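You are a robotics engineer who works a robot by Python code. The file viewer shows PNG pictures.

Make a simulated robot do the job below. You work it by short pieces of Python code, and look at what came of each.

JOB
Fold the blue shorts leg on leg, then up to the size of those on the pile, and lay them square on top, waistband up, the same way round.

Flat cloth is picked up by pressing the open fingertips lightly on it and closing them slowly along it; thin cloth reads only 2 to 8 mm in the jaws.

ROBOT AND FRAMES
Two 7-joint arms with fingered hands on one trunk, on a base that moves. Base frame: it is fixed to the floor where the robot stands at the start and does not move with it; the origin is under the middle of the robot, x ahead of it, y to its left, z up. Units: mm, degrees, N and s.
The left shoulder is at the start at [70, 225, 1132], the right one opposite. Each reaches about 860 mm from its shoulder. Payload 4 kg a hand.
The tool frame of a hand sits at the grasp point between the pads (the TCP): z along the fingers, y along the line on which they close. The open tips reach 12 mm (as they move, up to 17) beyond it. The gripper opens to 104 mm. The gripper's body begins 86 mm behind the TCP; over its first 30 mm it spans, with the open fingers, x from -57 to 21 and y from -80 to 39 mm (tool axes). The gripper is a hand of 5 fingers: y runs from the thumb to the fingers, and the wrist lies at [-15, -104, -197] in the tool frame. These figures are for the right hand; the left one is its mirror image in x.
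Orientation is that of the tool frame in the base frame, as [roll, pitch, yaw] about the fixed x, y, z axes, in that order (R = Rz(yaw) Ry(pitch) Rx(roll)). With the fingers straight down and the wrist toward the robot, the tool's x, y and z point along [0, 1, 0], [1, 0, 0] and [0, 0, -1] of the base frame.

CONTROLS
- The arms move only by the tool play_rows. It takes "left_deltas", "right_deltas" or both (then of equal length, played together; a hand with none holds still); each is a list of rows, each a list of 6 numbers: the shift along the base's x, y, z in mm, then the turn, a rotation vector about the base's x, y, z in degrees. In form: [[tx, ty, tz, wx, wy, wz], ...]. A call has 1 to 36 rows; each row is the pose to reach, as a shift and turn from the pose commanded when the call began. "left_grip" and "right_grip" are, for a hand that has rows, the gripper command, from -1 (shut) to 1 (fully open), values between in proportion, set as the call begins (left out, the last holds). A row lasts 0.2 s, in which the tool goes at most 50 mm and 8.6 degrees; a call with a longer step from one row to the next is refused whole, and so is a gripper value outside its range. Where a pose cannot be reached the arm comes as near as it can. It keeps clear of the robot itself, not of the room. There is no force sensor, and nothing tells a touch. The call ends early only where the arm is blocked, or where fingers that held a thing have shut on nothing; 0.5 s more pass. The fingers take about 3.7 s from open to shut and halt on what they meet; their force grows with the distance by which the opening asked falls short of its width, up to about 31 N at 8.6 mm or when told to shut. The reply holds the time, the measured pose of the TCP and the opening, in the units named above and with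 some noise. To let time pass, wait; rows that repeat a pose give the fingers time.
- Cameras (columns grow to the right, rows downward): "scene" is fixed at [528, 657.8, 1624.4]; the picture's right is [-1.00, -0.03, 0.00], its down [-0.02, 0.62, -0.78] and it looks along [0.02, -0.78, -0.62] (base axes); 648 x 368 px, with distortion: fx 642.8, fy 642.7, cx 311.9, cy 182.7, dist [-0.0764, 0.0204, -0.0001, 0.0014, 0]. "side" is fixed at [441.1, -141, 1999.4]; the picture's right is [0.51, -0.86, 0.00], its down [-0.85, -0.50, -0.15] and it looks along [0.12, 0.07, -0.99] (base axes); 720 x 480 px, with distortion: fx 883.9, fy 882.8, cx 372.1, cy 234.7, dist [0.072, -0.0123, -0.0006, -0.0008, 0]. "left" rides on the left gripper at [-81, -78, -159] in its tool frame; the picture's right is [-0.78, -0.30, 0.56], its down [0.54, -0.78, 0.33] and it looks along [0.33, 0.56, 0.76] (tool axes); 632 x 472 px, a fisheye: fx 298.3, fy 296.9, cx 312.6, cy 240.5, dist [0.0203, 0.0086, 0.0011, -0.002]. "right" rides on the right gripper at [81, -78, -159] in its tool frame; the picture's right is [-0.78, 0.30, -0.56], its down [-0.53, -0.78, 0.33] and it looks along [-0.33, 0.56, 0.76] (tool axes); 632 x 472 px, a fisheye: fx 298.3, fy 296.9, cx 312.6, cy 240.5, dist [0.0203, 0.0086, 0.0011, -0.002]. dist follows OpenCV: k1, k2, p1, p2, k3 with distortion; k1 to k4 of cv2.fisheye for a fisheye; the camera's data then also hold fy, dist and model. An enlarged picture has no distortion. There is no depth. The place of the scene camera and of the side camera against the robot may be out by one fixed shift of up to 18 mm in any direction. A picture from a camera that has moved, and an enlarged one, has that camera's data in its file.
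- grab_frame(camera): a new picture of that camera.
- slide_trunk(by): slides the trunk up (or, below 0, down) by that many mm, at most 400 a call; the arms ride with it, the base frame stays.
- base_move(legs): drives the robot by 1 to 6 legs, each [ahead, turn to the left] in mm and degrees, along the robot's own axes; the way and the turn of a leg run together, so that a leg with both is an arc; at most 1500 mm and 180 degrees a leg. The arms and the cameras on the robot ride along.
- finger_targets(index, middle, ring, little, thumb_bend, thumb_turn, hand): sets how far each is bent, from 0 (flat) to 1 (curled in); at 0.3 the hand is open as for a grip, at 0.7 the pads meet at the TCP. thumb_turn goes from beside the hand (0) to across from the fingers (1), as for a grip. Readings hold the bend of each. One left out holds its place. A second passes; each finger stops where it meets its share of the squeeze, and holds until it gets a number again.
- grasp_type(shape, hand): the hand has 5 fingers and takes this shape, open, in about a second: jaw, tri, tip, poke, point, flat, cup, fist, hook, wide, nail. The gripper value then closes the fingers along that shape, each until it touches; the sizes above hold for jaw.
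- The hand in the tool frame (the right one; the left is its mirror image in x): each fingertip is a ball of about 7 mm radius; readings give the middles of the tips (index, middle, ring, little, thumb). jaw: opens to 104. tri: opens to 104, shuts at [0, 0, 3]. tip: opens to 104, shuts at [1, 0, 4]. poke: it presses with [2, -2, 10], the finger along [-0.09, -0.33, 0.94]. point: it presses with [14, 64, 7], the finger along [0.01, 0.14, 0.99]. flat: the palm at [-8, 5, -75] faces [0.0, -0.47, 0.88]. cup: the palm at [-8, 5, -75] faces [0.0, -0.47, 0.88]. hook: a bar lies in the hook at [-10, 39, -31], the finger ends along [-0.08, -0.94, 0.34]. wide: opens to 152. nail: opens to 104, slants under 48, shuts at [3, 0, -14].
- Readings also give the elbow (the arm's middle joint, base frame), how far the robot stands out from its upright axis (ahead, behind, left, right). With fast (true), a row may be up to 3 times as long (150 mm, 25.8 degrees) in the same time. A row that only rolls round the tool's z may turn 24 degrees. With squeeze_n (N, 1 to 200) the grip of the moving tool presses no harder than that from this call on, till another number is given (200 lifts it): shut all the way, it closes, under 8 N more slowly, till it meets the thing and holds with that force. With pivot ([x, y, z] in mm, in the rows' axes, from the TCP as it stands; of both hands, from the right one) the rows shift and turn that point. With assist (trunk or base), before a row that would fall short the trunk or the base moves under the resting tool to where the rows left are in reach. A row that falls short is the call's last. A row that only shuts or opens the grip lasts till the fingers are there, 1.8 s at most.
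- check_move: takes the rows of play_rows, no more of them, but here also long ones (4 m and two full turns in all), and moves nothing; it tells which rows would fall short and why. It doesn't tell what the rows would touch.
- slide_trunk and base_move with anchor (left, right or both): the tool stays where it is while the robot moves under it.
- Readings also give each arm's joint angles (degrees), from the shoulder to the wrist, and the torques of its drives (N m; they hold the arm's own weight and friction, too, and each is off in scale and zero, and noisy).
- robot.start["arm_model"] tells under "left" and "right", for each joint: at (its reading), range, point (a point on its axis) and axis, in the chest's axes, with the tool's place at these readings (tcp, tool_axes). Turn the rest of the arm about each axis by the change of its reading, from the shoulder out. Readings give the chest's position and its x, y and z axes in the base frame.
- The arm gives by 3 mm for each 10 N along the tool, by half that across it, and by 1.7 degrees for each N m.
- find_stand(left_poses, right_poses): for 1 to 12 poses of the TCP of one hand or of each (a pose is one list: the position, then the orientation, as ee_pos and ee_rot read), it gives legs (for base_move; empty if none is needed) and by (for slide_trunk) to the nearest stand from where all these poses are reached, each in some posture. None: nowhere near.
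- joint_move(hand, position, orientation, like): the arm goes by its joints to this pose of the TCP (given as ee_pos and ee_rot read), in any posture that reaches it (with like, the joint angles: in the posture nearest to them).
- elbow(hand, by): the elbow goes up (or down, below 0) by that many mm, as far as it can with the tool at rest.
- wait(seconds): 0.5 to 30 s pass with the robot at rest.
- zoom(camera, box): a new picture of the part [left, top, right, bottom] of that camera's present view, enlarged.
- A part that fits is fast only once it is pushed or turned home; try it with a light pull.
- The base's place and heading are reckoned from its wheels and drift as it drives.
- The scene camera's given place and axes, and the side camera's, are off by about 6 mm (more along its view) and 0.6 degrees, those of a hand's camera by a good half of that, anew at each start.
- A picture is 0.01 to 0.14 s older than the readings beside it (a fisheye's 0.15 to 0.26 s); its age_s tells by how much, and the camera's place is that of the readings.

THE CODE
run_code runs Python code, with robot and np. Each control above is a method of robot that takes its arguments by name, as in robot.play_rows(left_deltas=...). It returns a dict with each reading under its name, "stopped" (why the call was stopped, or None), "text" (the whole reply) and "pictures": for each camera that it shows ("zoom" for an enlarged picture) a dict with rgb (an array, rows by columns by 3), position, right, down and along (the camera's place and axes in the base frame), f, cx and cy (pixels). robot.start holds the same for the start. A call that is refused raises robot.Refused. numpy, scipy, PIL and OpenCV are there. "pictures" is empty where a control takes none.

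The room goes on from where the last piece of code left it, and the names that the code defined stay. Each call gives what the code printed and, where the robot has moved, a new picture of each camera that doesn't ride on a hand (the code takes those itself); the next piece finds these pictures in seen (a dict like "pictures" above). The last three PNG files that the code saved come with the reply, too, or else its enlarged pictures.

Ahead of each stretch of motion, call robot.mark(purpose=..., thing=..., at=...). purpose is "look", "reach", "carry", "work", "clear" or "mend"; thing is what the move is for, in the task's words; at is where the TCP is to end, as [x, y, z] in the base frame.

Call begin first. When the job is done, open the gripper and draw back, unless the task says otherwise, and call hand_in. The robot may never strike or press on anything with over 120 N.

Request:
begin()

```text
The code runs in /workdir/runs/start0.
t: 0.0
left_ee_pos: [623.6, 74.1, 1074.1]
left_ee_rot: [-180.0, 0.0, 90.1]
left_finger_gap: 103.8
left_shape: jaw
left_bend: [0.3, 0.3, 0.3, 0.3, 0.3, 0.97]
left_fingertips: [[-6.0, 57.8, 2.8], [10.8, 58.3, 4.4], [27.7, 60.6, -0.4], [42.9, 57.2, -18.9], [0.2, -59.0, 1.7]]
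left_joint angles: [88.8, 22.0, -63.0, 87.7, 54.2, -97.3, 54.8]
left_joint torques: [22.84, 1.29, 5.67, 1.79, -0.49, 0.58, -0.07]
left_elbow: [383.0, 332.0, 1134.0]
right_ee_pos: [496.3, -356.0, 1039.6]
right_ee_rot: [-180.0, -0.1, 90.0]
right_finger_gap: 103.8
right_shape: jaw
right_bend: [0.3, 0.3, 0.3, 0.3, 0.3, 0.97]
right_fingertips: [[6.1, 58.3, 2.5], [-11.4, 58.9, 3.2], [-28.1, 59.3, 0.1], [-42.4, 56.4, -18.9], [-0.1, -59.4, 2.0]]
right_joint angles: [-7.7, 131.0, 2.9, 117.1, 100.7, -35.6, 39.9]
right_joint torques: [7.84, 8.7, 5.26, -4.32, -0.28, 0.54, -0.05]
right_elbow: [119.0, -474.0, 1344.0]
trunk travel left (down, up): [-627.0, 313.0]
robot x, y, heading: [-2.4, -0.9, 0.1]
stands out: [700.0, 270.0, 410.0, 550.0]
chest position: [0.2, -0.2, 1131.7]
chest axes: [[1.0, 0.0, -0.0002], [0.0, 1.0, 0.0001], [0.0002, -0.0001, 1.0]]
at 0 s; pictures: scene, side
```

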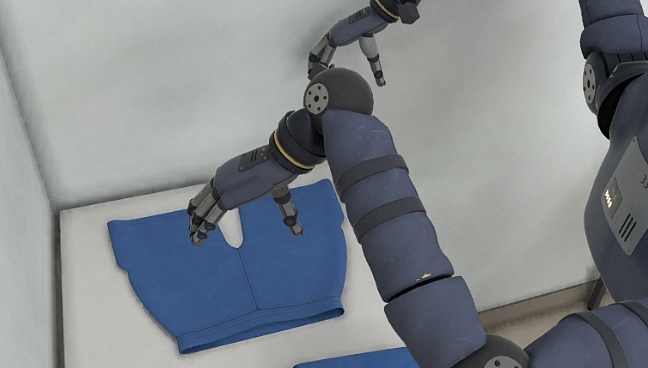

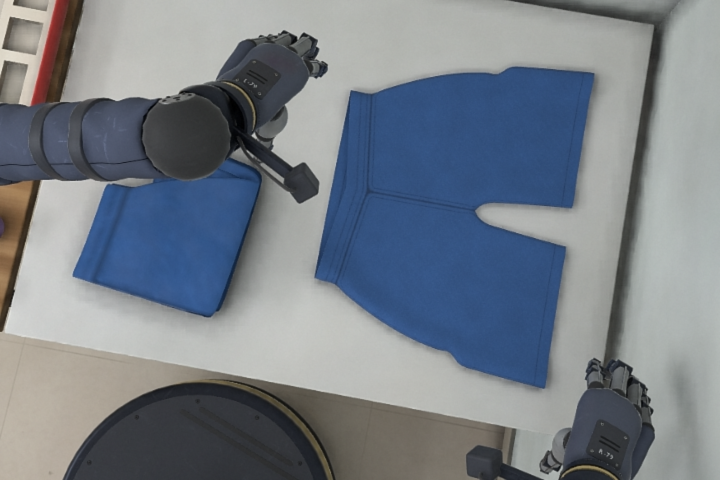

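```python
from PIL import Image
import json
print({k:(v if k not in('pictures','text') else None) for k,v in robot.start.items()})
for c,p in robot.start['pictures'].items():
    print(c,{k:v for k,v in p.items() if k!='rgb'})
r=robot.zoom(camera='side',box=[290,40,650,420])
Image.fromarray(r['pictures']['zoom']['rgb']).save('a.png')
print({k:v for k,v in r['pictures']['zoom'].items() if k!='rgb'}, r['pictures']['zoom']['rgb'].shape)
r=robot.zoom(camera='side',box=[50,130,290,340])
Image.fromarray(r['pictures']['zoom']['rgb']).save('b.png')
r=robot.zoom(camera='scene',box=[60,140,440,368])
Image.fromarray(r['pictures']['zoom']['rgb']).save('c.png')
```

```text
{'stopped': None, 'text': None, 't': 0.0, 'left_ee_pos': [623.6, 74.1, 1074.1], 'left_ee_rot': [-180.0, 0.0, 90.1], 'left_finger_gap': 103.8, 'left_shape': 'jaw', 'left_bend': [0.3, 0.3, 0.3, 0.3, 0.3, 0.97], 'left_fingertips': [[-6.0, 57.8, 2.8], [10.8, 58.3, 4.4], [27.7, 60.6, -0.4], [42.9, 57.2, -18.9], [0.2, -59.0, 1.7]], 'left_joint angles': [88.8, 22.0, -63.0, 87.7, 54.2, -97.3, 54.8], 'left_joint torques': [22.84, 1.29, 5.67, 1.79, -0.49, 0.58, -0.07], 'left_elbow': [383.0, 332.0, 1134.0], 'right_ee_pos': [496.3, -356.0, 1039.6], 'right_ee_rot': [-180.0, -0.1, 90.0], 'right_finger_gap': 103.8, 'right_shape': 'jaw', 'right_bend': [0.3, 0.3, 0.3, 0.3, 0.3, 0.97], 'right_fingertips': [[6.1, 58.3, 2.5], [-11.4, 58.9, 3.2], [-28.1, 59.3, 0.1], [-42.4, 56.4, -18.9], [-0.1, -59.4, 2.0]], 'right_joint angles': [-7.7, 131.0, 2.9, 117.1, 100.7, -35.6, 39.9], 'right_joint torques': [7.84, 8.7, 5.26, -4.32, -0.28, 0.54, -0.05], 'right_elbow': [119.0, -474.0, 1344.0], 'trunk travel left (down, up)': [-627.0, 313.0], 'robot x, y, heading': [-2.4, -0.9, 0.1], 'stands out': [700.0, 270.0, 410.0, 550.0], 'chest position': [0.2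, -0.2, 1131.7], 'chest axes': [[1.0, 0.0, -0.0002], [0.0, 1.0, 0.0001], [0.0002, -0.0001, 1.0]], 'pictures': None, 'arm_model': {'left': {'at': [88.75, 22.01, -62.98, 87.71, 54.2, -97.34, 54.81], 'range': [[-66.0, 170.0], [-23.0, 147.0], [-147.0, 147.0], [2.0, 144.0], [-164.0, 164.0], [-115.0, 115.0], [-172.0, 172.0]], 'point': [[69.8, 155.1, 0.1], [69.8, 225.1, 0.1], [161.6, 262.2, -1.9], [382.6, 332.3, 2.4], [438.5, 260.0, 45.8], [518.7, 89.2, 139.9], [551.8, 89.3, 95.9]], 'axis': [[0.0, -1.0, 0.0001], [0.0216, 0.0001, 0.9998], [-0.9269, -0.3747, 0.0201], [0.151, -0.4213, -0.8942], [-0.3803, 0.8102, -0.446], [-0.6518, -0.5769, -0.4923], [-0.6022, -0.001, 0.7984]], 'slides': [False, False, False, False, False, False, False], 'tcp': [623.3, 74.4, -57.3], 'tool_axes': [[-0.0013, 1.0, 0.0003], [1.0, 0.0013, 0.0005], [0.0005, 0.0003, -1.0]]}, 'right': {'at': [-7.66, 130.98, 2.9, 117.08, 100.72, -35.56, 39.91], 'range': [[-66.0, 170.0], [-23.0, 147.0], [-147.0, 147.0], [2.0, 144.0], [-164.0, 164.0], [-115.0, 115.0], [-172.0, 172.0]], 'point': [[69.8, -154.9, 0.1], [69.8, -224.9, 0.1], [78.5, -299.6, 64.4], [118.5, -473.3, 212.7], [213.1, -449.5, 185.6], [391.4, -370.8, 105.4], [424.5, -370.7, 61.5]], 'axis': [[0.0, -1.0, 0.0001], [-0.9911, 0.0, 0.1332], [0.0873, -0.7549, 0.65], [0.0502, 0.655, 0.754], [0.8461, 0.3733, -0.3806], [0.5121, -0.7674, 0.3858], [0.6022, 0.0005, -0.7983]], 'slides': [False, False, False, False, False, False, False], 'tcp': [496.0, -355.6, -91.8], 'tool_axes': [[0.0001, 1.0, 0.0007], [1.0, -0.0001, 0.0005], [0.0005, 0.0007, -1.0]]}}}
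scene {'position': array([ 528. ,  657.8, 1624.4]), 'right': array([-0.9996, -0.0287,  0.    ]), 'down': array([-0.0179,  0.6241, -0.7811]), 'along': array([ 0.0224, -0.7808, -0.6244]), 'f': 642.8, 'cx': 311.9, 'cy': 182.7, 'fy': 642.7, 'dist': array([-0.0764,  0.0204, -0.0001,  0.0014,  0.    ]), 'model': 'radial', 'age_s': 0.05}
right {'position': array([ 417.4, -273.8, 1198.7]), 'right': array([ 0.2954, -0.7763,  0.5568]), 'down': array([-0.7769, -0.5344, -0.3329]), 'along': array([ 0.5561, -0.3343, -0.761 ]), 'f': 298.3, 'cx': 312.6, 'cy': 240.5, 'fy': 296.9, 'dist': array([ 0.0203,  0.0086,  0.0011, -0.002 ]), 'model': 'fisheye', 'age_s': 0.239}
left {'position': array([ 546.4,   -7.7, 1233.4]), 'right': array([-0.295 , -0.7764, -0.5569]), 'down': array([-0.7772,  0.534 , -0.3328]), 'along': array([ 0.5559,  0.3347, -0.761 ]), 'f': 298.3, 'cx': 312.6, 'cy': 240.5, 'fy': 296.9, 'dist': array([ 0.0203,  0.0086,  0.0011, -0.002 ]), 'model': 'fisheye', 'age_s': 0.164}
side {'position': array([ 441.1, -141. , 1999.4]), 'right': array([ 0.5087, -0.8609,  0.    ]), 'down': array([-0.8518, -0.5033, -0.1451]), 'along': array([ 0.1249,  0.0738, -0.9894]), 'f': 883.9, 'cx': 372.1, 'cy': 234.7, 'fy': 882.8, 'dist': array([ 0.072 , -0.0123, -0.0006, -0.0008,  0.    ]), 'model': 'radial', 'age_s': 0.023}
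{'position': array([ 441.1, -141. , 1999.4]), 'right': array([ 0.5087, -0.8609,  0.    ]), 'down': array([-0.8518, -0.5033, -0.1451]), 'along': array([ 0.1249,  0.0738, -0.9894]), 'f': 1124.4, 'cx': 252.0, 'cy': 246.8, 'age_s': 0.023} (482, 720, 3)
at 0 s; pictures: a.png, b.png, c.png
```

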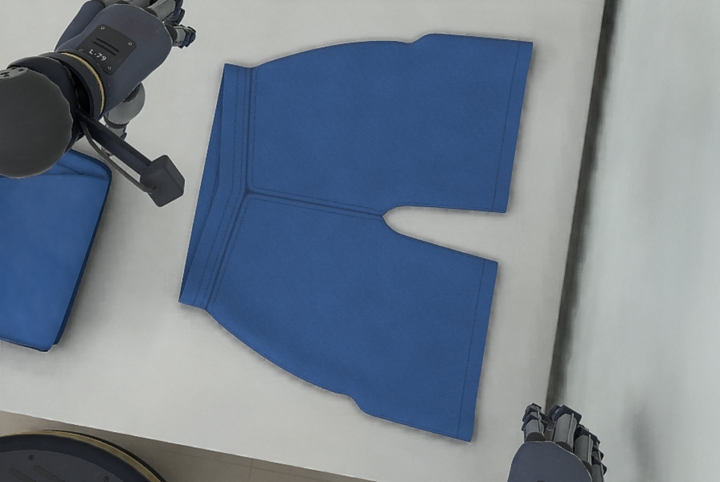

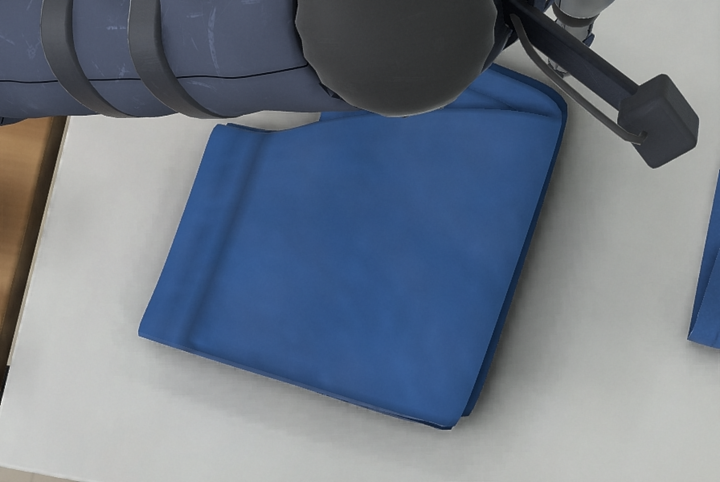

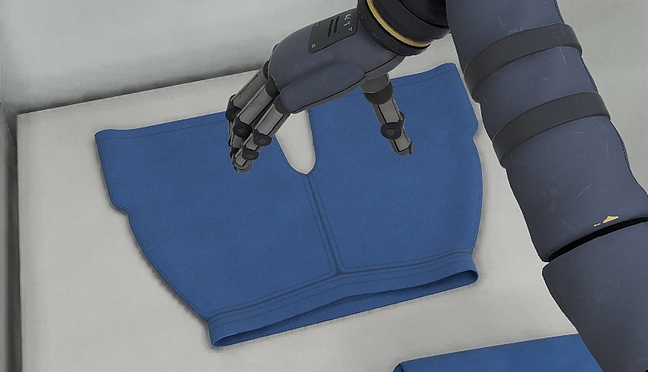

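```python
P={}
for c in ['left','right','scene','side']:
    r=robot.grab_frame(camera=c); P[c]=r['pictures'][c]
Image.fromarray(P['left']['rgb']).resize((1264,944),Image.LANCZOS).save('a.png')
Image.fromarray(P['right']['rgb']).resize((1264,944),Image.LANCZOS).save('b.png')
Image.fromarray(P['scene']['rgb']).resize((1296,736),Image.LANCZOS).save('c.png')
```

```text
at 0 s; pictures: a.png, b.png, c.png
```

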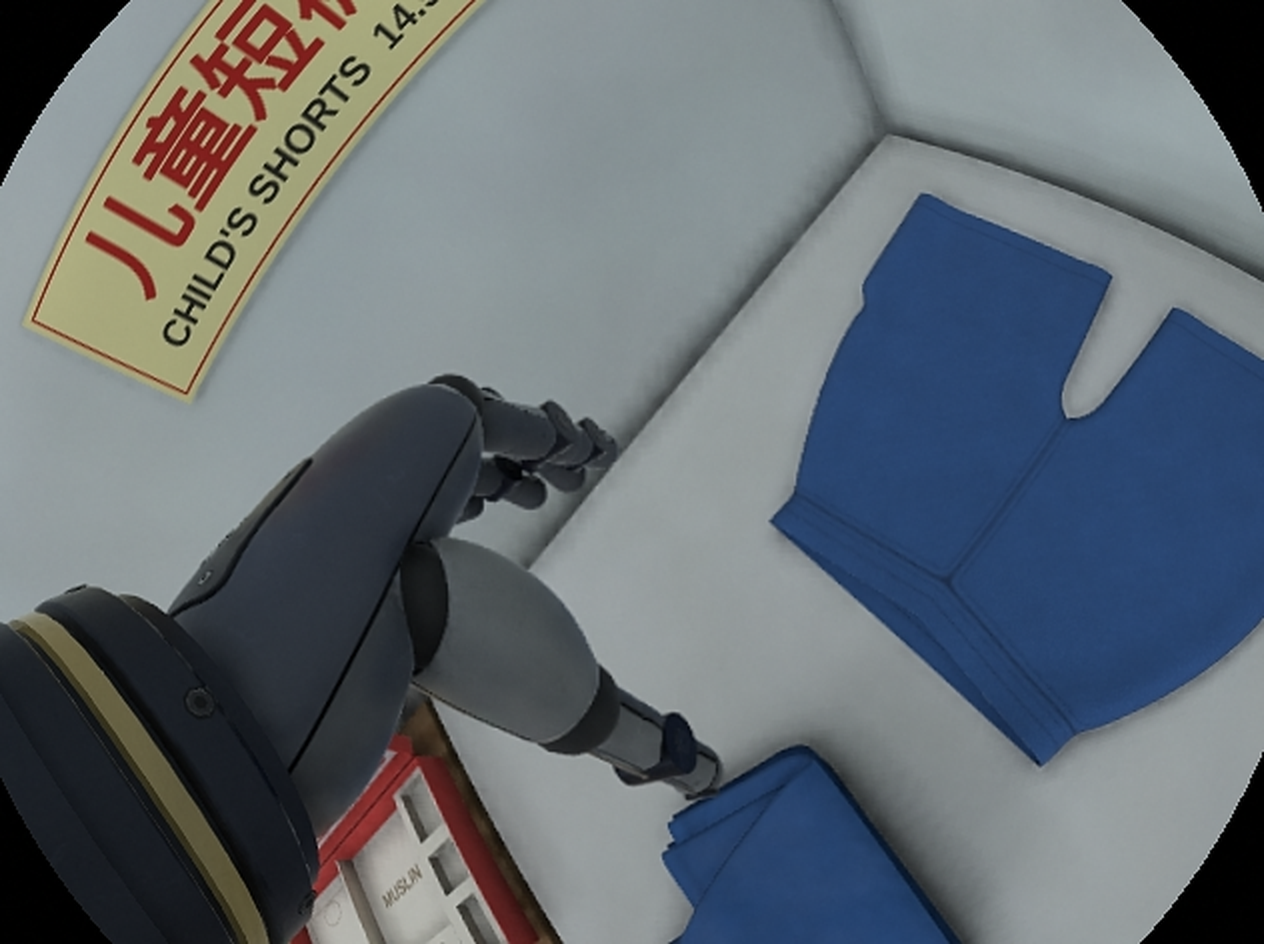

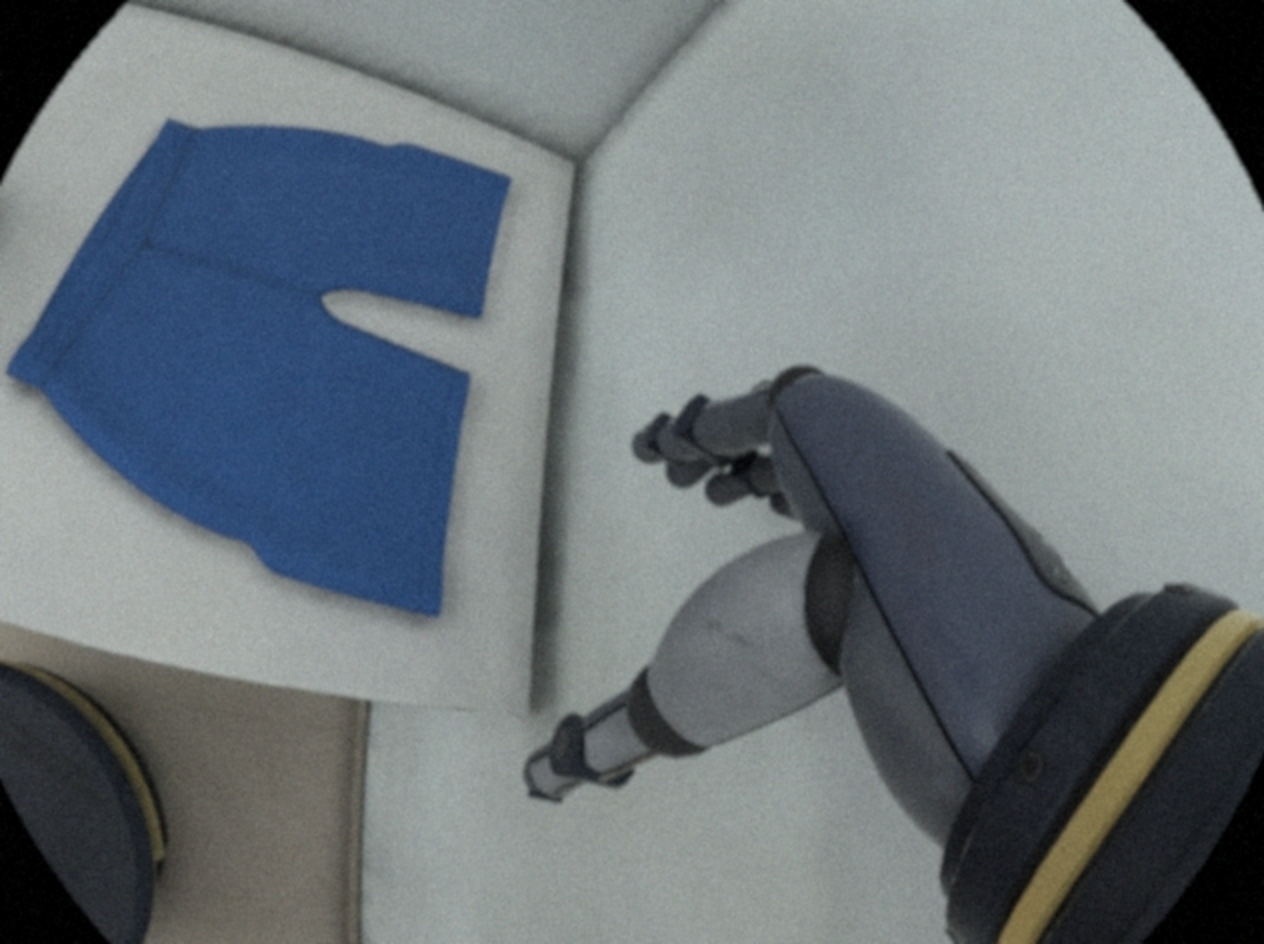

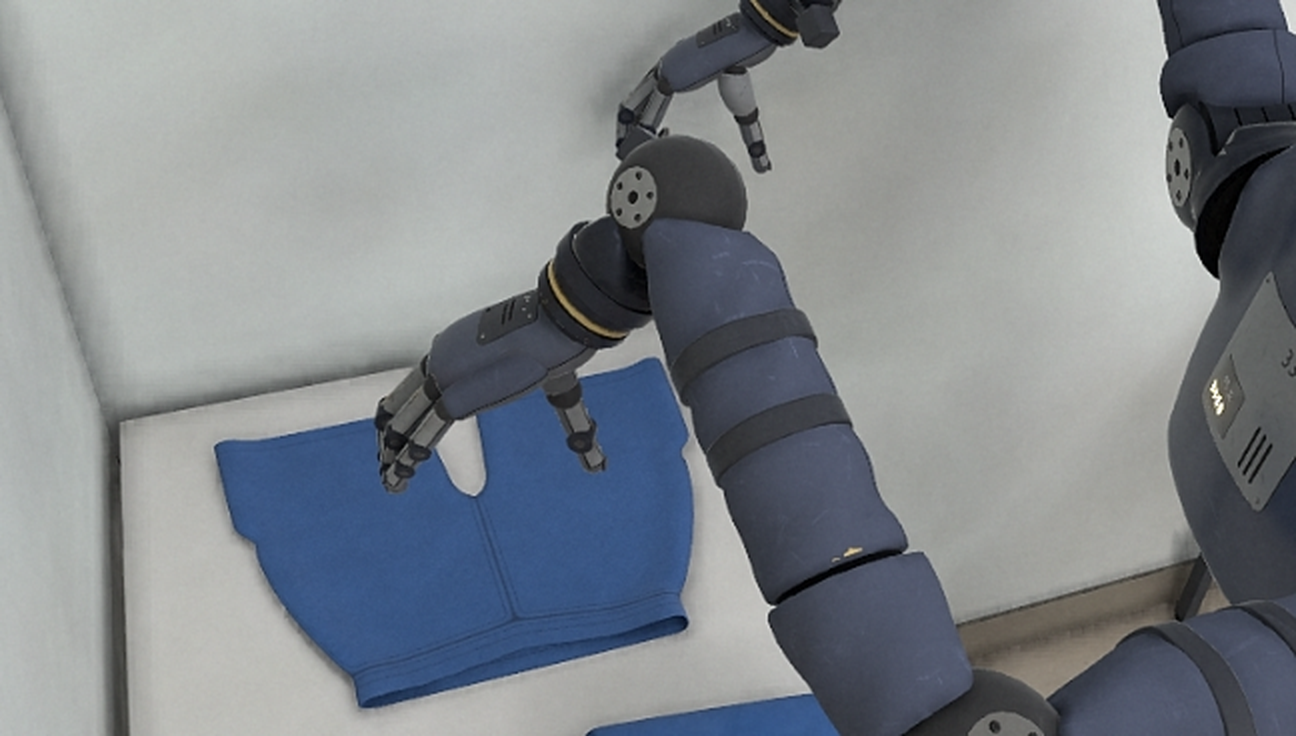

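```python
import cv2
from scipy.spatial.transform import Rotation as Rot
def KD(p):
    return np.array([[p['f'],0,p['cx']],[0,p.get('fy',p['f']),p['cy']],[0,0,1.]])
def Rm(p):
    M=np.array([p['right'],p['down'],p['along']],float)
    u,s,vt=np.linalg.svd(M); return u@vt
def ray(p,uv):
    uv=np.array(uv,float).reshape(-1,1,2)
    K=KD(p)
    if p.get('model')=='fisheye':
        n=cv2.fisheye.undistortPoints(uv,K,np.array(p['dist'],float).reshape(4,1))
    elif p.get('dist') is not None:
        n=cv2.undistortPoints(uv,K,np.array(p['dist'],float))
    else:
        n=cv2.undistortPoints(uv,K,None)
    n=n.reshape(-1,2); d=np.c_[n,np.ones(len(n))]@Rm(p)
    return d/np.linalg.norm(d,axis=1,keepdims=True)
def onz(p,uv,z):
    d=ray(p,uv); o=np.array(p['position'],float)
    return o+d*((z-o[2])/d[:,2:3])
def proj(p,X):
    X=np.array(X,float).reshape(-1,3); c=(X-np.array(p['position']))@Rm(p).T
    K=KD(p)
    if p.get('model')=='fisheye':
        r=np.hypot(c[:,0],c[:,1]); th=np.arctan2(r,c[:,2]); k=p['dist']
        td=th*(1+k[0]*th**2+k[1]*th**4+k[2]*th**6+k[3]*th**8)
        return np.c_[K[0,0]*td*c[:,0]/np.maximum(r,1e-9)+K[0,2],K[1,1]*td*c[:,1]/np.maximum(r,1e-9)+K[1,2]]
    uv,_=cv2.projectPoints(c.reshape(-1,1,3),np.zeros(3),np.zeros(3),K,np.array(p['dist'],float) if p.get('dist') is not None else None)
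    return uv.reshape(-1,2)
def tri(obs):
    A=np.zeros((3,3));b=np.zeros(3);L=[]
    for p,uv in obs:
        d=ray(p,uv)[0];o=np.array(p['position'],float);M=np.eye(3)-np.outer(d,d);A+=M;b+=M@o;L.append((M,o))
    X=np.linalg.solve(A,b)
    return X,[round(float(np.linalg.norm(M@(X-o))),1) for M,o in L]
np.set_printoptions(precision=1,suppress=True)
h=lambda u,v:((u+.5)/2-.5,(v+.5)/2-.5)
pts={
'tablecorner':dict(side=(654,24),scene=h(120,422),left=h(889,134),right=h(576,162)),
'farhem_out':dict(side=(594.5,73),scene=h(215,441),left=h(923,193),right=h(511,178)),
'farhem_in':dict(side=(572.5,208),left=h(1112,275),right=h(482,317)),
'nearhem_in':dict(side=(566,246.5),left=h(1174,308),right=h(470,375)),
'nearhem_out':dict(side=(545,388),scene=h(659,358),right=h(439,616)),
'crotch':dict(side=(475,210),scene=h(474,497),left=h(1071,419),right=h(321,299)),
'farwaist':dict(side=(351,91),scene=h(361,707),left=h(771,521),right=h(168,120)),
'nearwaist':dict(side=(315,278),scene=h(688,627),left=h(1041,766),right=h(7,372)),
'seamT':dict(side=(369.5,191),scene=h(515,618),left=h(949,580),right=h(148,243)),
}
for k,o in pts.items():
    X,e=tri([(P[c],uv) for c,uv in o.items()])
    s=k+' '+str(X)+str(e)
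    if 'left' in o and 'right' in o:
        X2,e2=tri([(P[c],o[c]) for c in('left','right')]); s+=' hands '+str(X2)+str(e2)
    print(s)
```

```text
tablecorner [1037.2 -241.3  816.9][6.2, 6.7, 7.3, 2.9] hands [1028.5 -239.5  817.2][2.0, 2.0]
farhem_out [ 929.8 -204.1  826.6][7.0, 8.8, 6.0, 6.9] hands [ 922.8 -202.5  824.4][0.7, 0.7]
farhem_in [ 756.1 -268.1  814.3][4.3, 4.0, 2.0] hands [ 749.9 -266.4  819.7][0.2, 0.2]
nearhem_in [ 704.3 -287.4  810.6][6.3, 4.7, 3.2] hands [ 697.7 -286.   816.3][0.9, 0.9]
nearhem_out [ 523.1 -350.   827.4][6.6, 1.8, 6.0]
crotch [ 683.3 -157.   816.3][7.4, 3.7, 5.0, 5.7] hands [ 676.9 -156.8  817.5][0.9, 0.9]
farwaist [742.4  73.6 819.2][5.4, 3.0, 2.9, 5.6] hands [736.9  72.6 820.8][1.8, 1.8]
nearwaist [495.  -16.  820.1][5.8, 1.7, 2.8, 4.7] hands [491.4 -16.5 822.4][1.4, 1.4]
seamT [634.2 -19.6 818.1][6.0, 2.2, 3.7, 4.5] hands [629.7 -19.9 818.8][0.7, 0.7]
at 0 s; pictures: none, as the robot has not moved
```

```python
from scipy.optimize import least_squares
cams=['side','scene','left','right']
def adj(p,d):
    q=dict(p); R=Rot.from_rotvec(np.radians(d[3:6])).as_matrix()
    q['position']=np.array(p['position'])+d[:3]
    for k in('right','down','along'): q[k]=R@np.array(p[k])
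    return q
names=list(pts)
X0=np.array([tri([(P[c],uv) for c,uv in pts[k].items()])[0] for k in names])
def res(x):
    sh=x[:3]; D=x[3:27].reshape(4,6); X=x[27:].reshape(-1,3); r=[]
    r+=list(sh/9)
    for i,c in enumerate(cams):
        s=(4,0.4) if i<2 else (2.2,0.22)
        r+=list(D[i,:3]/s[0])+list(D[i,3:]/s[1])
        d=D[i].copy()
        if i<2:d[:3]+=sh
        q=adj(P[c],d)
        for j,k in enumerate(names):
            if c in pts[k]: r+=list((proj(q,X[j])[0]-pts[k][c])/0.8)
    zz=X[1:,2]; r+=list((zz-zz.mean())/3)
    return np.array(r)
s=least_squares(res,np.r_[np.zeros(27),X0.ravel()])
sh=s.x[:3];D=s.x[3:27].reshape(4,6);print(sh);print(np.round(D,2).tolist());print(s.cost)
for k,X in zip(names,s.x[27:].reshape(-1,3)):print(k,X)
CAL={c:D[i]+(np.r_[sh,0,0,0] if i<2 else 0) for i,c in enumerate(cams)}
def ortho(p,z,x0=250,x1=1100,y0=-450,y1=500,sc=1.0,grid=50):
    xs=np.arange(x1,x0,-1/sc);ys=np.arange(y1,y0,-1/sc)
    YY,XX=np.meshgrid(ys,xs)
    uv=proj(p,np.c_[XX.ravel(),YY.ravel(),np.full(XX.size,z)]).reshape(XX.shape+(2,)).astype(np.float32)
    im=cv2.remap(np.ascontiguousarray(p['rgb']),uv[...,0],uv[...,1],cv2.INTER_CUBIC)
    if grid:
        ov=im.copy()
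        for x in range(int(np.ceil(x0/grid))*grid,int(x1),grid):
            v=int(round((x1-x)*sc));cv2.line(ov,(0,v),(im.shape[1],v),(255,255,0),1);cv2.putText(im,str(x),(2,v-2),0,0.4,(255,0,0),1)
        for y in range(int(np.ceil(y0/grid))*grid,int(y1),grid):
            u=int(round((y1-y)*sc));cv2.line(ov,(u,0),(u,im.shape[0]),(255,255,0),1);cv2.putText(im,str(y),(u+2,12),0,0.4,(255,0,0),1)
        im=cv2.addWeighted(im,0.75,ov,0.25,0)
    return im
Image.fromarray(ortho(adj(P['side'],CAL['side']),820,sc=1.2)).save('a.png')
r=robot.zoom(camera='left',box=[300,350,500,472]); Image.fromarray(r['pictures']['zoom']['rgb']).save('b.png')
r=robot.zoom(camera='scene',box=[280,310,440,368]); Image.fromarray(r['pictures']['zoom']['rgb']).save('c.png')
```

```text
[-2.1 -4.7  0.8]
[[-1.23, 1.1, 1.15, 0.19, 0.32, -0.23], [0.82, -2.03, -1.0, 0.44, 0.51, 0.33], [-0.77, 1.47, 0.86, -0.02, -0.09, -0.03], [0.89, -1.19, -0.91, -0.07, -0.01, -0.02]]
17.71326815178724
tablecorner [1034.2 -241.2  812.9]
farhem_out [ 927.9 -204.3  821.7]
farhem_in [ 750.2 -268.   818. ]
nearhem_in [ 698.8 -286.9  815.2]
nearhem_out [ 519.7 -351.9  819.3]
crotch [ 680.4 -157.   813.1]
farwaist [739.6  74.1 816.6]
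nearwaist [491.8 -15.5 816.5]
seamT [631.4 -19.2 814.9]
at 0 s; pictures: a.png, b.png, c.png
```

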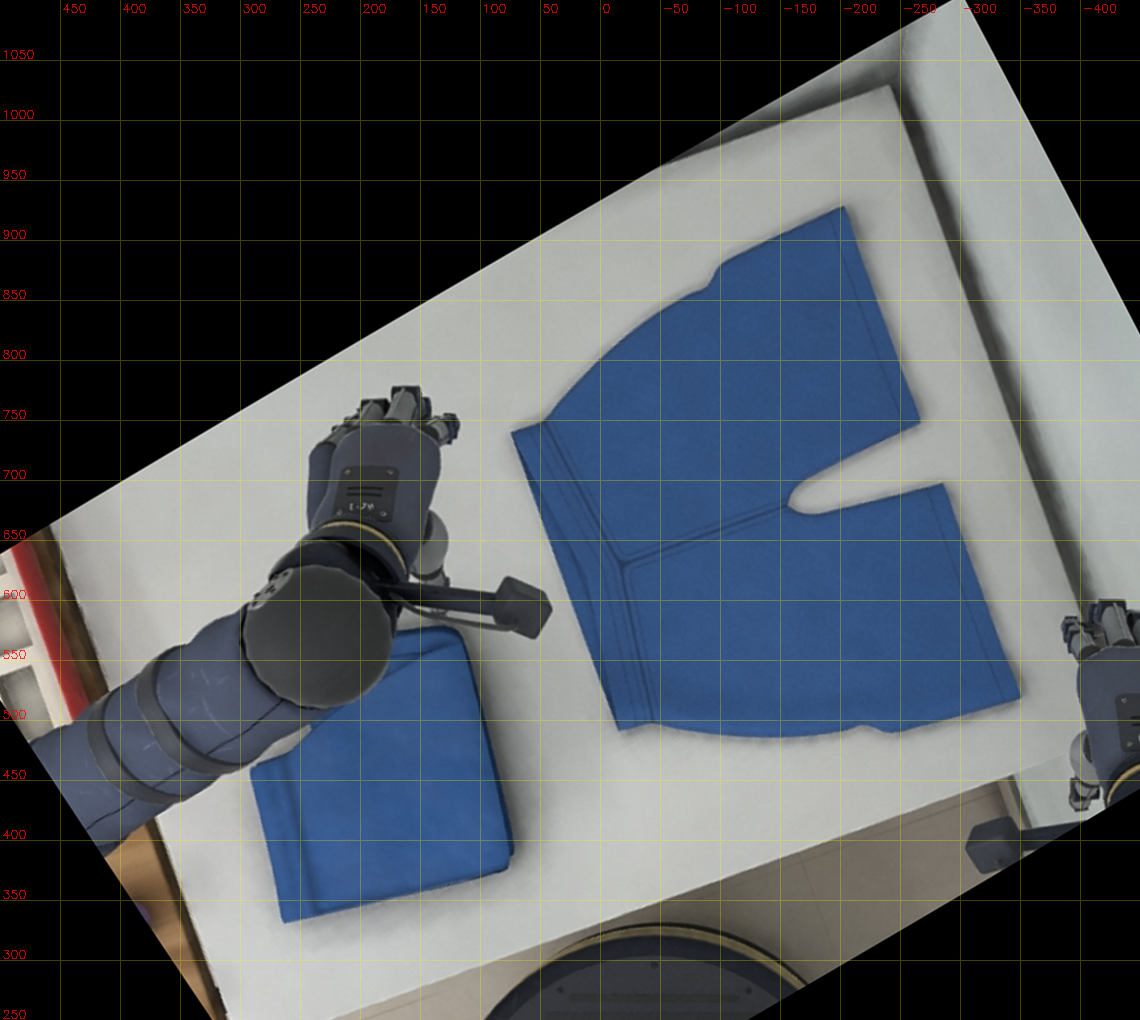

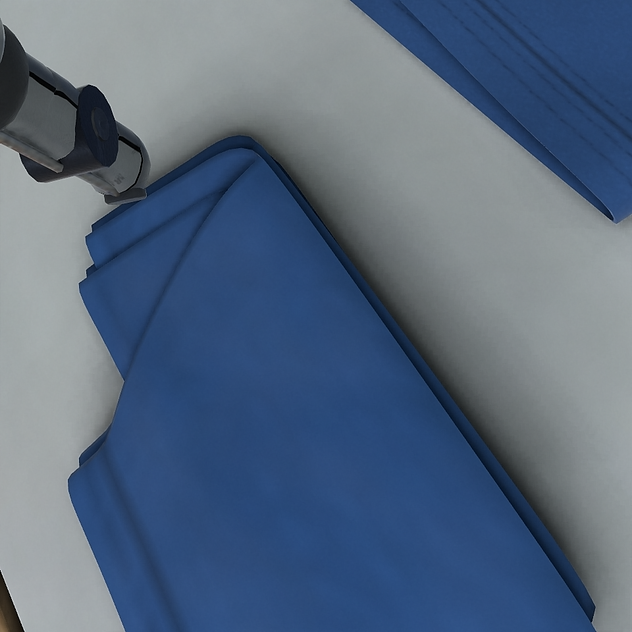

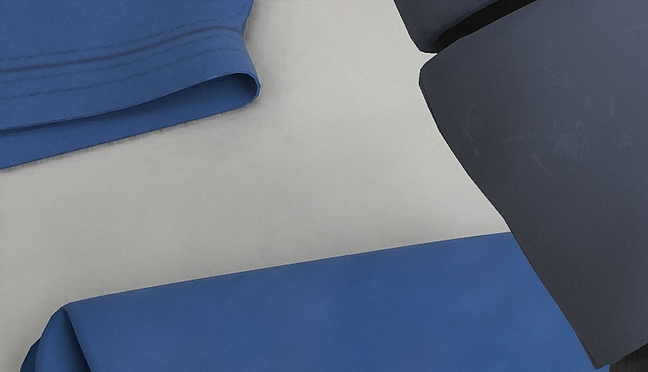

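```python
Q={c:adj(P[c],CAL[c]) for c in cams}
A0=np.radians(19.5); eV=np.array([np.cos(A0),np.sin(A0),0]); eW=np.array([-np.sin(A0),np.cos(A0),0]); eZ=np.array([0,0,1.])
TB=np.array([eV,eW,eZ])
toT=lambda X:np.array(X,float)@TB.T
toB=lambda X:np.array(X,float)@TB
# wall corner: vertical line
L=[]
for c,uvs in dict(right=[h(590,150),h(715,8)],left=[h(880,112),h(832,5)],scene=[h(100,390),h(3,105)],side=[(668,15),(680,3)]).items():
    for uv in uvs:
        d=ray(Q[c],uv)[0];n=np.array([-d[1],d[0]]);n/=np.linalg.norm(n);L.append((n,n@Q[c]['position'][:2]))
X=np.linalg.lstsq(np.array([l[0] for l in L]),np.array([l[1] for l in L]),rcond=None)[0]
print('wall corner',toT([*X,0]),[round(l[0]@X-l[1],1) for l in L])
for z in(0,80):
  print(z,'skirt right',toT(onz(Q['right'],[h(370,705),h(363,930),h(357,705),h(348,930)],z)))
  print('skirt scene',toT(onz(Q['scene'],[h(960,622),h(1180,563),h(965,650),h(1175,590)],z)))
AM=robot.start['arm_model']
def fk(hand,q,chest=np.array([0.2,-0.2,1131.7])):
    m=AM[hand];R=np.eye(3);t=np.zeros(3);ps=[];ax=[]
    for i in range(7):
        p=R@np.array(m['point'][i])+t;a=R@np.array(m['axis'][i]);a/=np.linalg.norm(a);ps.append(p);ax.append(a)
        Ri=Rot.from_rotvec(a*np.radians(q[i]-m['at'][i])).as_matrix()
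        R=Ri@R;t=Ri@(t-p)+p
    return R@np.array(m['tcp'])+t+chest,R@np.array(m['tool_axes']).T,np.array(ps)+chest,np.array(ax)
def jac(hand,q,chest=np.array([0.2,-0.2,1131.7])):
    p,R,ps,ax=fk(hand,q,chest);return np.r_[np.cross(ax,p-ps).T,ax.T]
def ikstep(hand,q,pt,Rt,chest=np.array([0.2,-0.2,1131.7]),n=30):
    q=np.array(q,float);rg=np.array(AM[hand]['range'])
    for _ in range(n):
        p,R,ps,ax=fk(hand,q,chest);J=np.r_[np.cross(ax,p-ps).T,200*ax.T]
        e=np.r_[pt-p,200*Rot.from_matrix(Rt@R.T).as_rotvec()]
        dq=J.T@np.linalg.solve(J@J.T+100*np.eye(6),e)
        q=np.clip(q+np.degrees(dq)*min(1,0.1/(np.abs(dq).max()+1e-9)),rg[:,0],rg[:,1])
    return q,np.linalg.norm(e)
Rdown=np.array([[0,1,0],[1,0,0],[0,0,-1.]]).T
def ori(yawT=0,tilt=0):
    # yaw relative to the table; tilt>0: fingers point along tool y (away from the wrist)
    return Rot.from_euler('z',19.5+yawT,degrees=True).as_matrix()@Rot.from_euler('y',-tilt,degrees=True).as_matrix()@Rdown
for hand,way in dict(right=[(388,-475,900),(388,-475,826),(320,-465,950),(470,-465,1010),(650,-465,840)],left=[(470,-203,900),(470,-203,826),(380,-193,896),(470,-193,930),(575,-193,840)]).items():
    q=np.array(robot.start[hand+'_joint angles']);p=np.array(robot.start[hand+'_ee_pos'])
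    print(hand,toT(p),toT(fk(hand,q)[2][3]))
    for w in way:
        w=toB(w)
        for s_ in np.linspace(0,1,8)[1:]: q,e=ikstep(hand,q,p+(w-p)*s_,ori(),n=8)
        p=w;print(toT(w),q,round(e,1),'elbow',toT(fk(hand,q)[2][3]),'wrist',toT(fk(hand,q)[2][5]))
r=robot.zoom(camera='side',box=[300,220,400,320]); Image.fromarray(r['pictures']['zoom']['rgb']).save('b.png')
r=robot.zoom(camera='side',box=[440,300,580,400]); Image.fromarray(r['pictures']['zoom']['rgb']).save('c.png')
```

```text
wall corner [ 908.1 -585.5    0. ] [np.float64(-3.4), np.float64(0.4), np.float64(-0.4), np.float64(-3.7), np.float64(2.9), np.float64(-2.3), np.float64(2.3), np.float64(4.2)]
0 skirt right [[ 324.2 -612.5    0. ]
 [-127.2 -621.     0. ]
 [ 320.7 -586.9    0. ]
 [-127.8 -592.     0. ]]
skirt scene [[-223.9 -677.     0. ]
 [-650.9 -676.    -0. ]
 [-203.6 -623.5    0. ]
 [-605.2 -626.8    0. ]]
80 skirt right [[ 322.7 -598.2   80. ]
 [ -98.5 -606.1   80. ]
 [ 319.5 -574.4   80. ]
 [ -99.1 -579.1   80. ]]
skirt scene [[-177.7 -622.    80. ]
 [-583.7 -621.1   80. ]
 [-158.4 -571.2   80. ]
 [-540.2 -574.4   80. ]]
right [ 349.  -501.2 1039.6] [ -46.  -485.9 1344.5]
[ 388. -475.  900.] [-36.5 131.2   8.6 112.4  84.9 -13.7  36.6] 0.0 elbow [  46.6 -516.7 1296.5] wrist [ 283.5 -490.1 1097.3]
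[ 388. -475.  826.] [-54.6 123.3  21.2 109.4  57.8 -17.3  53.9] 0.0 elbow [  54.  -546.4 1224.9] wrist [ 283.5 -490.1 1023.3]
[ 320. -465.  950.] [-11.7 126.3  -6.4 124.8  94.  -19.7  25.2] 0.0 elbow [ -43.1 -507.1 1317.3] wrist [ 215.5 -480.1 1147.3]
[ 470. -465. 1010.] [-38.2 136.7  26.7  97.1 117.  -31.1  12.2] 0.0 elbow [  74.5 -498.1 1314.4] wrist [ 365.5 -480.1 1207.2]
[ 650. -465.  840.] [-66.  147.   42.5  54.9 130.4 -25.1  -4.7] 204.7 elbow [ 184.9 -482.9 1233.9] wrist [ 480.9 -555.  1173.5]
left [ 612.6 -138.3 1074.1] [ 471.7  185.2 1134.4]
[ 470. -203.  900.] [  72.9    7.6  -78.4  100.6   37.3 -110.9   98.2] 0.0 elbow [ 447.5  105.9 1038.9] wrist [ 365.5 -188.  1097.2]
[ 470. -203.  826.] [  67.     8.3  -84.4   97.6   31.2 -103.9  100.6] 0.0 elbow [ 437.   113.7 1004.7] wrist [ 365.5 -188.  1023.2]
[ 380. -193.  896.] [  78.1    3.4  -87.5  111.8   47.2 -115.   117.7] 8.4 elbow [ 446.1   80.  1064.6] wrist [ 275.4 -178.  1093.3]
[ 470. -193.  930.] [  83.6   10.1  -84.2  103.    48.9 -107.7  104.2] 0.0 elbow [ 461.7  115.8 1097. ] wrist [ 365.5 -178.  1127.2]
[ 575. -193.  840.] [ 77.7  12.6 -90.   84.2  41.3 -87.8  93.5] 0.0 elbow [ 459.2  131.4 1062.2] wrist [ 470.5 -178.  1037.2]
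at 0 s; pictures: b.png, c.png
```

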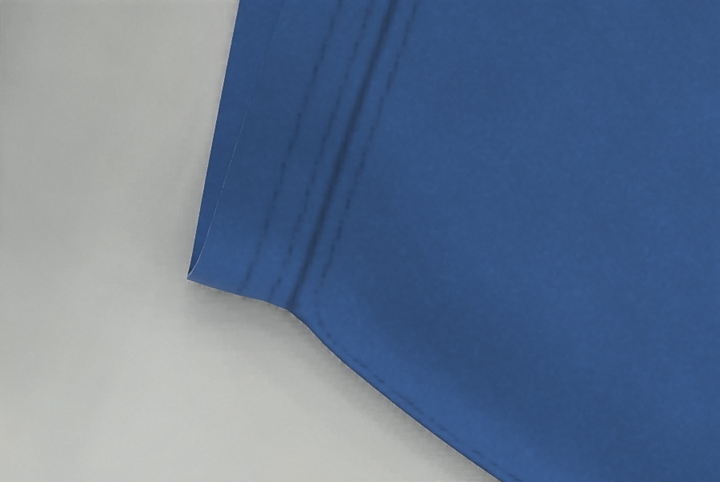

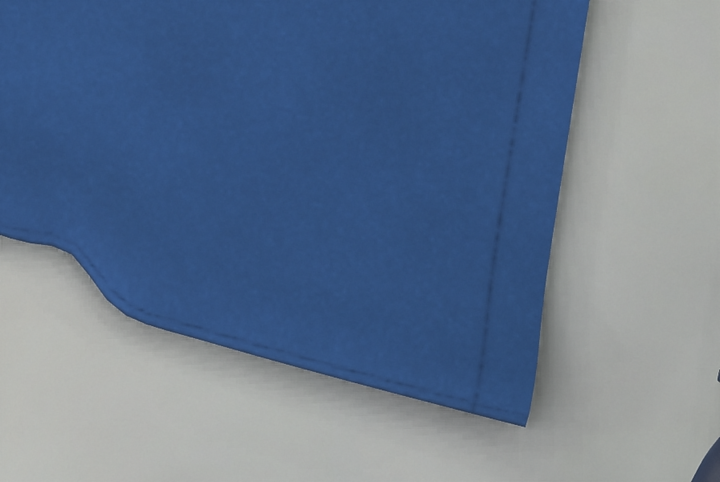

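```python
def rv(a,t): return Rot.from_rotvec(np.array(a)*t).as_matrix()
Z0={}
for hd in('left','right'):
    p,R,ps,ax=fk(hd,np.zeros(7),np.zeros(3)); Z0[hd]=(p,R,ps,ax); print(hd,p,ps[[1,3,5]],np.round(ax,2).tolist())
def dec3(R,a1,a2,a3):
    # R=rv(a1,t1)rv(a2,t2)rv(a3,t3)
    out=[];v=R@a3
    A=a1@a3-(a1@a2)*(a2@a3);B=a1@np.cross(a2,a3);C=a1@v-(a1@a2)*(a2@a3)
    n=np.hypot(A,B);ph=np.arctan2(B,A);d=np.arccos(np.clip(C/n,-1,1))
    def ang(a,x,y):
        x=x-a*(a@x);y=y-a*(a@y);return np.arctan2(a@np.cross(x,y),x@y)
    for t2 in(ph+d,ph-d):
        R2=rv(a2,t2);t1=ang(a1,R2@a3,v);R3=(rv(a1,t1)@R2).T@R
        x=a2-a3*(a2@a3);t3=ang(a3,x,R3@x)
        out.append((np.degrees([t1,t2,t3])+180)%360-180)
    return out
def iks(hd,pt,Rt,step=10):
    # chest frame; all swivels -> (psi,margin,q,elbow)
    p0,R0,ps,ax=Z0[hd];S=ps[1];E=ps[3];Wc=ps[5];rg=np.array(AM[hd]['range'])
    Rw=Rt@R0.T;w=pt+Rw@(Wc-p0);d=np.linalg.norm(w-S)
    ts=np.radians(np.arange(2,144.1,0.5));ds=np.linalg.norm(E+Rot.from_rotvec(np.outer(ts,ax[3])).apply(Wc-E)-S,axis=1)
    if d>ds.max() or d<ds.min():return []
    k=ds.argmax();t4=np.interp(-d,-ds[k:],ts[k:]);R4=rv(ax[3],t4);w0=E+R4@(Wc-E)-S
    def fr(a,b):
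        a=a/np.linalg.norm(a);b=b-a*(a@b);b/=np.linalg.norm(b);return np.c_[a,b,np.cross(a,b)]
    F0=fr(w0,E-S);F1=fr(w-S,np.array([0,0,-1.]));out=[]
    for psi in range(-180,180,step):
        Rs=F1@rv([1,0,0],np.radians(psi))@F0.T
        for a in dec3(Rs,*ax[:3]):
            if np.any(a<rg[:3,0]) or np.any(a>rg[:3,1]):continue
            for b in dec3((Rs@R4).T@Rw,*ax[4:]):
                q=np.r_[a,np.degrees(t4),b];m=np.minimum(q-rg[:,0],rg[:,1]-q).min()
                if m>0:out.append((psi,m,q,S+Rs@(E-S)))
    return out
def stand(hd,pT,R,bV,bW,phi,cz):
    Rb=rv(eZ,np.radians(19.5+phi));o=toB([bV,bW,cz])
    return [(psi,m,q,toT(Rb@e+o)) for psi,m,q,e in iks(hd,Rb.T@(toB(pT)-o),Rb.T@R)]
def report(b,keys):
    print('== stand',b)
    for hd,pT,yaw,tilt in keys:
        s=stand(hd,pT,ori(yaw,tilt),*b);txt=f'{hd} {pT}: '
        for nm,ss in(('low',[x for x in s if x[2][1]<90]),('high',[x for x in s if x[2][1]>=90])):
            if hd=='right':ss=[x for x in ss if x[3][1]>-505]
            ss=[x for x in ss if x[3][2]>920 or x[3][0]<220]
            if ss:
                x=max(ss,key=lambda x:x[1]);txt+=f' {nm} m={x[1]:.0f} n={len(ss)} el={x[3].round()}'
        if s and hd=='right':txt+=f' worstW={min(x[3][1] for x in s):.0f}'
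        print(txt)
keys=[('right',(388,-475,826),0,0),('right',(350,-470,960),0,0),('right',(500,-470,1020),0,0),('right',(690,-470,840),0,0),
('left',(470,-203,826),-15,0),('left',(410,-198,900),-15,0),('left',(500,-198,940),-10,0),('left',(605,-198,840),0,0)]
for b in[(-2,0,-19.5,1132),(28,0,0,1132),(28,0,0,1030),(28,50,-5,1132),(28,50,-10,1080),(28,30,0,1132)]:report(b,keys)
print(robot.check_move(right_deltas=[[30,20,-100,0,0,19.5],[30,20,-200,0,0,19.5],[300,120,-190,0,0,19.5]])['text'])
```

```text
left [  34.8  209.9 -860.4] [[  69.8  225.1    0.1]
 [  89.8  225.1 -330. ]
 [  70.   225.  -640. ]] [[0.0, -1.0, 0.0], [1.0, 0.0, 0.0], [-0.0, 0.0, 1.0], [0.0, -1.0, 0.0], [-0.0, 0.0, 1.0], [0.0, -1.0, 0.0], [-0.0, 0.0, 1.0]]
right [  34.6 -209.8 -860.3] [[  69.8 -224.9    0.1]
 [  89.8 -225.  -329.9]
 [  69.8 -224.9 -639.8]] [[0.0, -1.0, 0.0], [-1.0, -0.0, -0.0], [0.0, -0.0, -1.0], [-0.0, -1.0, 0.0], [0.0, -0.0, -1.0], [-0.0, -1.0, 0.0], [0.0, -0.0, -1.0]]
== stand (-2, 0, -19.5, 1132)
right (388, -475, 826):  low m=35 n=21 el=[  -9. -489.  920.] high m=8 n=1 el=[ 110. -504. 1281.] worstW=-565
right (350, -470, 960):  low m=16 n=9 el=[  21. -505.  943.] high m=11 n=4 el=[   1. -485. 1349.] worstW=-563
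right (500, -470, 1020):  low m=20 n=18 el=[ 157. -497. 1019.] high m=7 n=2 el=[  99. -491. 1310.] worstW=-546
right (690, -470, 840): 
left (470, -203, 826):  low m=34 n=25 el=[ 462.  122. 1114.]
left (410, -198, 900):  low m=30 n=24 el=[ 451.  102. 1200.]
left (500, -198, 940):  low m=35 n=24 el=[ 454.  131. 1215.]
left (605, -198, 840):  low m=34 n=23 el=[ 459.  122. 1082.]
== stand (28, 0, 0, 1132)
right (388, -475, 826):  low m=21 n=42 el=[ -25. -494.  984.] high m=18 n=10 el=[ 171. -492. 1313.] worstW=-542
right (350, -470, 960):  low m=13 n=24 el=[ -25. -505. 1006.] high m=13 n=11 el=[ -37. -484. 1287.] worstW=-514
right (500, -470, 1020):  low m=21 n=27 el=[ 306. -242. 1388.] high m=18 n=4 el=[ 108. -486. 1334.] worstW=-555
right (690, -470, 840):  low m=63 n=47 el=[ 278. -497. 1083.] high m=1 n=1 el=[ 348. -419. 1227.] worstW=-497
left (470, -203, 826):  low m=13 n=17 el=[ 393.  148. 1005.]
left (410, -198, 900):  low m=11 n=21 el=[ 411.  137. 1073.]
left (500, -198, 940):  low m=12 n=23 el=[ 419.  145. 1135.]
left (605, -198, 840):  low m=6 n=17 el=[ 399.  110. 1060.]
== stand (28, 0, 0, 1030)
right (388, -475, 826):  low m=17 n=27 el=[  26. -492.  849.] high m=17 n=10 el=[  31. -498. 1204.] worstW=-532
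right (350, -470, 960):  low m=17 n=16 el=[ 254. -221. 1321.] high m=17 n=4 el=[ -65. -489. 1145.] worstW=-536
right (500, -470, 1020):  low m=19 n=22 el=[ 268. -218. 1313.] high m=18 n=4 el=[  85. -483. 1236.] worstW=-552
right (690, -470, 840):  low m=56 n=32 el=[ 275. -504. 1034.] high m=11 n=6 el=[ 301. -452. 1158.] worstW=-504
left (470, -203, 826):  low m=13 n=18 el=[ 419.  146. 1026.]
left (410, -198, 900):  low m=11 n=20 el=[ 396.  139. 1144.]
left (500, -198, 940):  low m=12 n=24 el=[ 394.  145. 1152.]
left (605, -198, 840):  low m=7 n=18 el=[ 409.  114. 1034.]
== stand (28, 50, -5, 1132)
right (388, -475, 826):  low m=31 n=49 el=[ -24. -460.  989.] high m=31 n=25 el=[  83. -485. 1261.] worstW=-501
right (350, -470, 960):  low m=23 n=25 el=[ -29. -469. 1012.] high m=23 n=16 el=[ -54. -464. 1238.] worstW=-479
right (500, -470, 1020):  low m=32 n=30 el=[ 125. -500. 1065.] high m=42 n=7 el=[  85. -500. 1216.] worstW=-510
right (690, -470, 840):  low m=47 n=53 el=[ 286. -435. 1102.] worstW=-435
left (470, -203, 826):  low m=10 n=16 el=[ 400.  148. 1010.]
left (410, -198, 900):  low m=8 n=19 el=[ 415.  136. 1076.]
left (500, -198, 940):  low m=10 n=21 el=[ 424.  145. 1135.]
left (605, -198, 840):  low m=3 n=13 el=[ 399.  110. 1063.]
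== stand (28, 50, -10, 1080)
right (388, -475, 826):  low m=31 n=39 el=[ -27. -494. 1005.] high m=31 n=17 el=[  37. -486. 1212.] worstW=-505
right (350, -470, 960):  low m=26 n=25 el=[ -18. -493.  994.] high m=26 n=12 el=[ -60. -464. 1211.] worstW=-496
right (500, -470, 1020):  low m=28 n=29 el=[ 135. -504. 1049.] high m=35 n=9 el=[  86. -495. 1189.] worstW=-509
right (690, -470, 840):  low m=41 n=56 el=[ 283. -425. 1075.] worstW=-426
left (470, -203, 826):  low m=15 n=18 el=[ 438.  142. 1014.]
left (410, -198, 900):  low m=13 n=20 el=[ 439.  128. 1089.]
left (500, -198, 940):  low m=16 n=25 el=[ 439.  143. 1144.]
left (605, -198, 840):  low m=11 n=22 el=[ 435.  120. 1058.]
== stand (28, 30, 0, 1132)
right (388, -475, 826):  low m=26 n=46 el=[ -14. -445.  947.] high m=26 n=19 el=[  88. -497. 1265.] worstW=-511
right (350, -470, 960):  low m=18 n=25 el=[ -27. -475. 1009.] high m=18 n=15 el=[ -53. -468. 1240.] worstW=-484
right (500, -470, 1020):  low m=24 n=30 el=[ 311. -235. 1381.] high m=34 n=7 el=[  88. -500. 1258.] worstW=-525
right (690, -470, 840):  low m=58 n=46 el=[ 279. -467. 1083.] worstW=-467
left (470, -203, 826):  low m=8 n=16 el=[ 386.  149. 1010.]
left (410, -198, 900):  low m=6 n=17 el=[ 403.  140. 1075.]
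left (500, -198, 940):  low m=7 n=18 el=[ 410.  145. 1135.]
left (605, -198, 840): 
right hand would fall short: row 3 (row 3: joint 1, 2 at its end (1 is at the shoulder); short by 136.0 mm and 0.0 degrees; another posture of the arm reaches the last pose; with assist the robot looks for a place from which the rows are in reach)
right fingertips at the last pose, as now bent (base frame): [[849.0, -211.0, 847.0], [855.0, -227.0, 846.0], [861.0, -243.0, 850.0], [864.0, -257.0, 869.0], [741.0, -256.0, 848.0]]
at 0 s; pictures: scene, side
```

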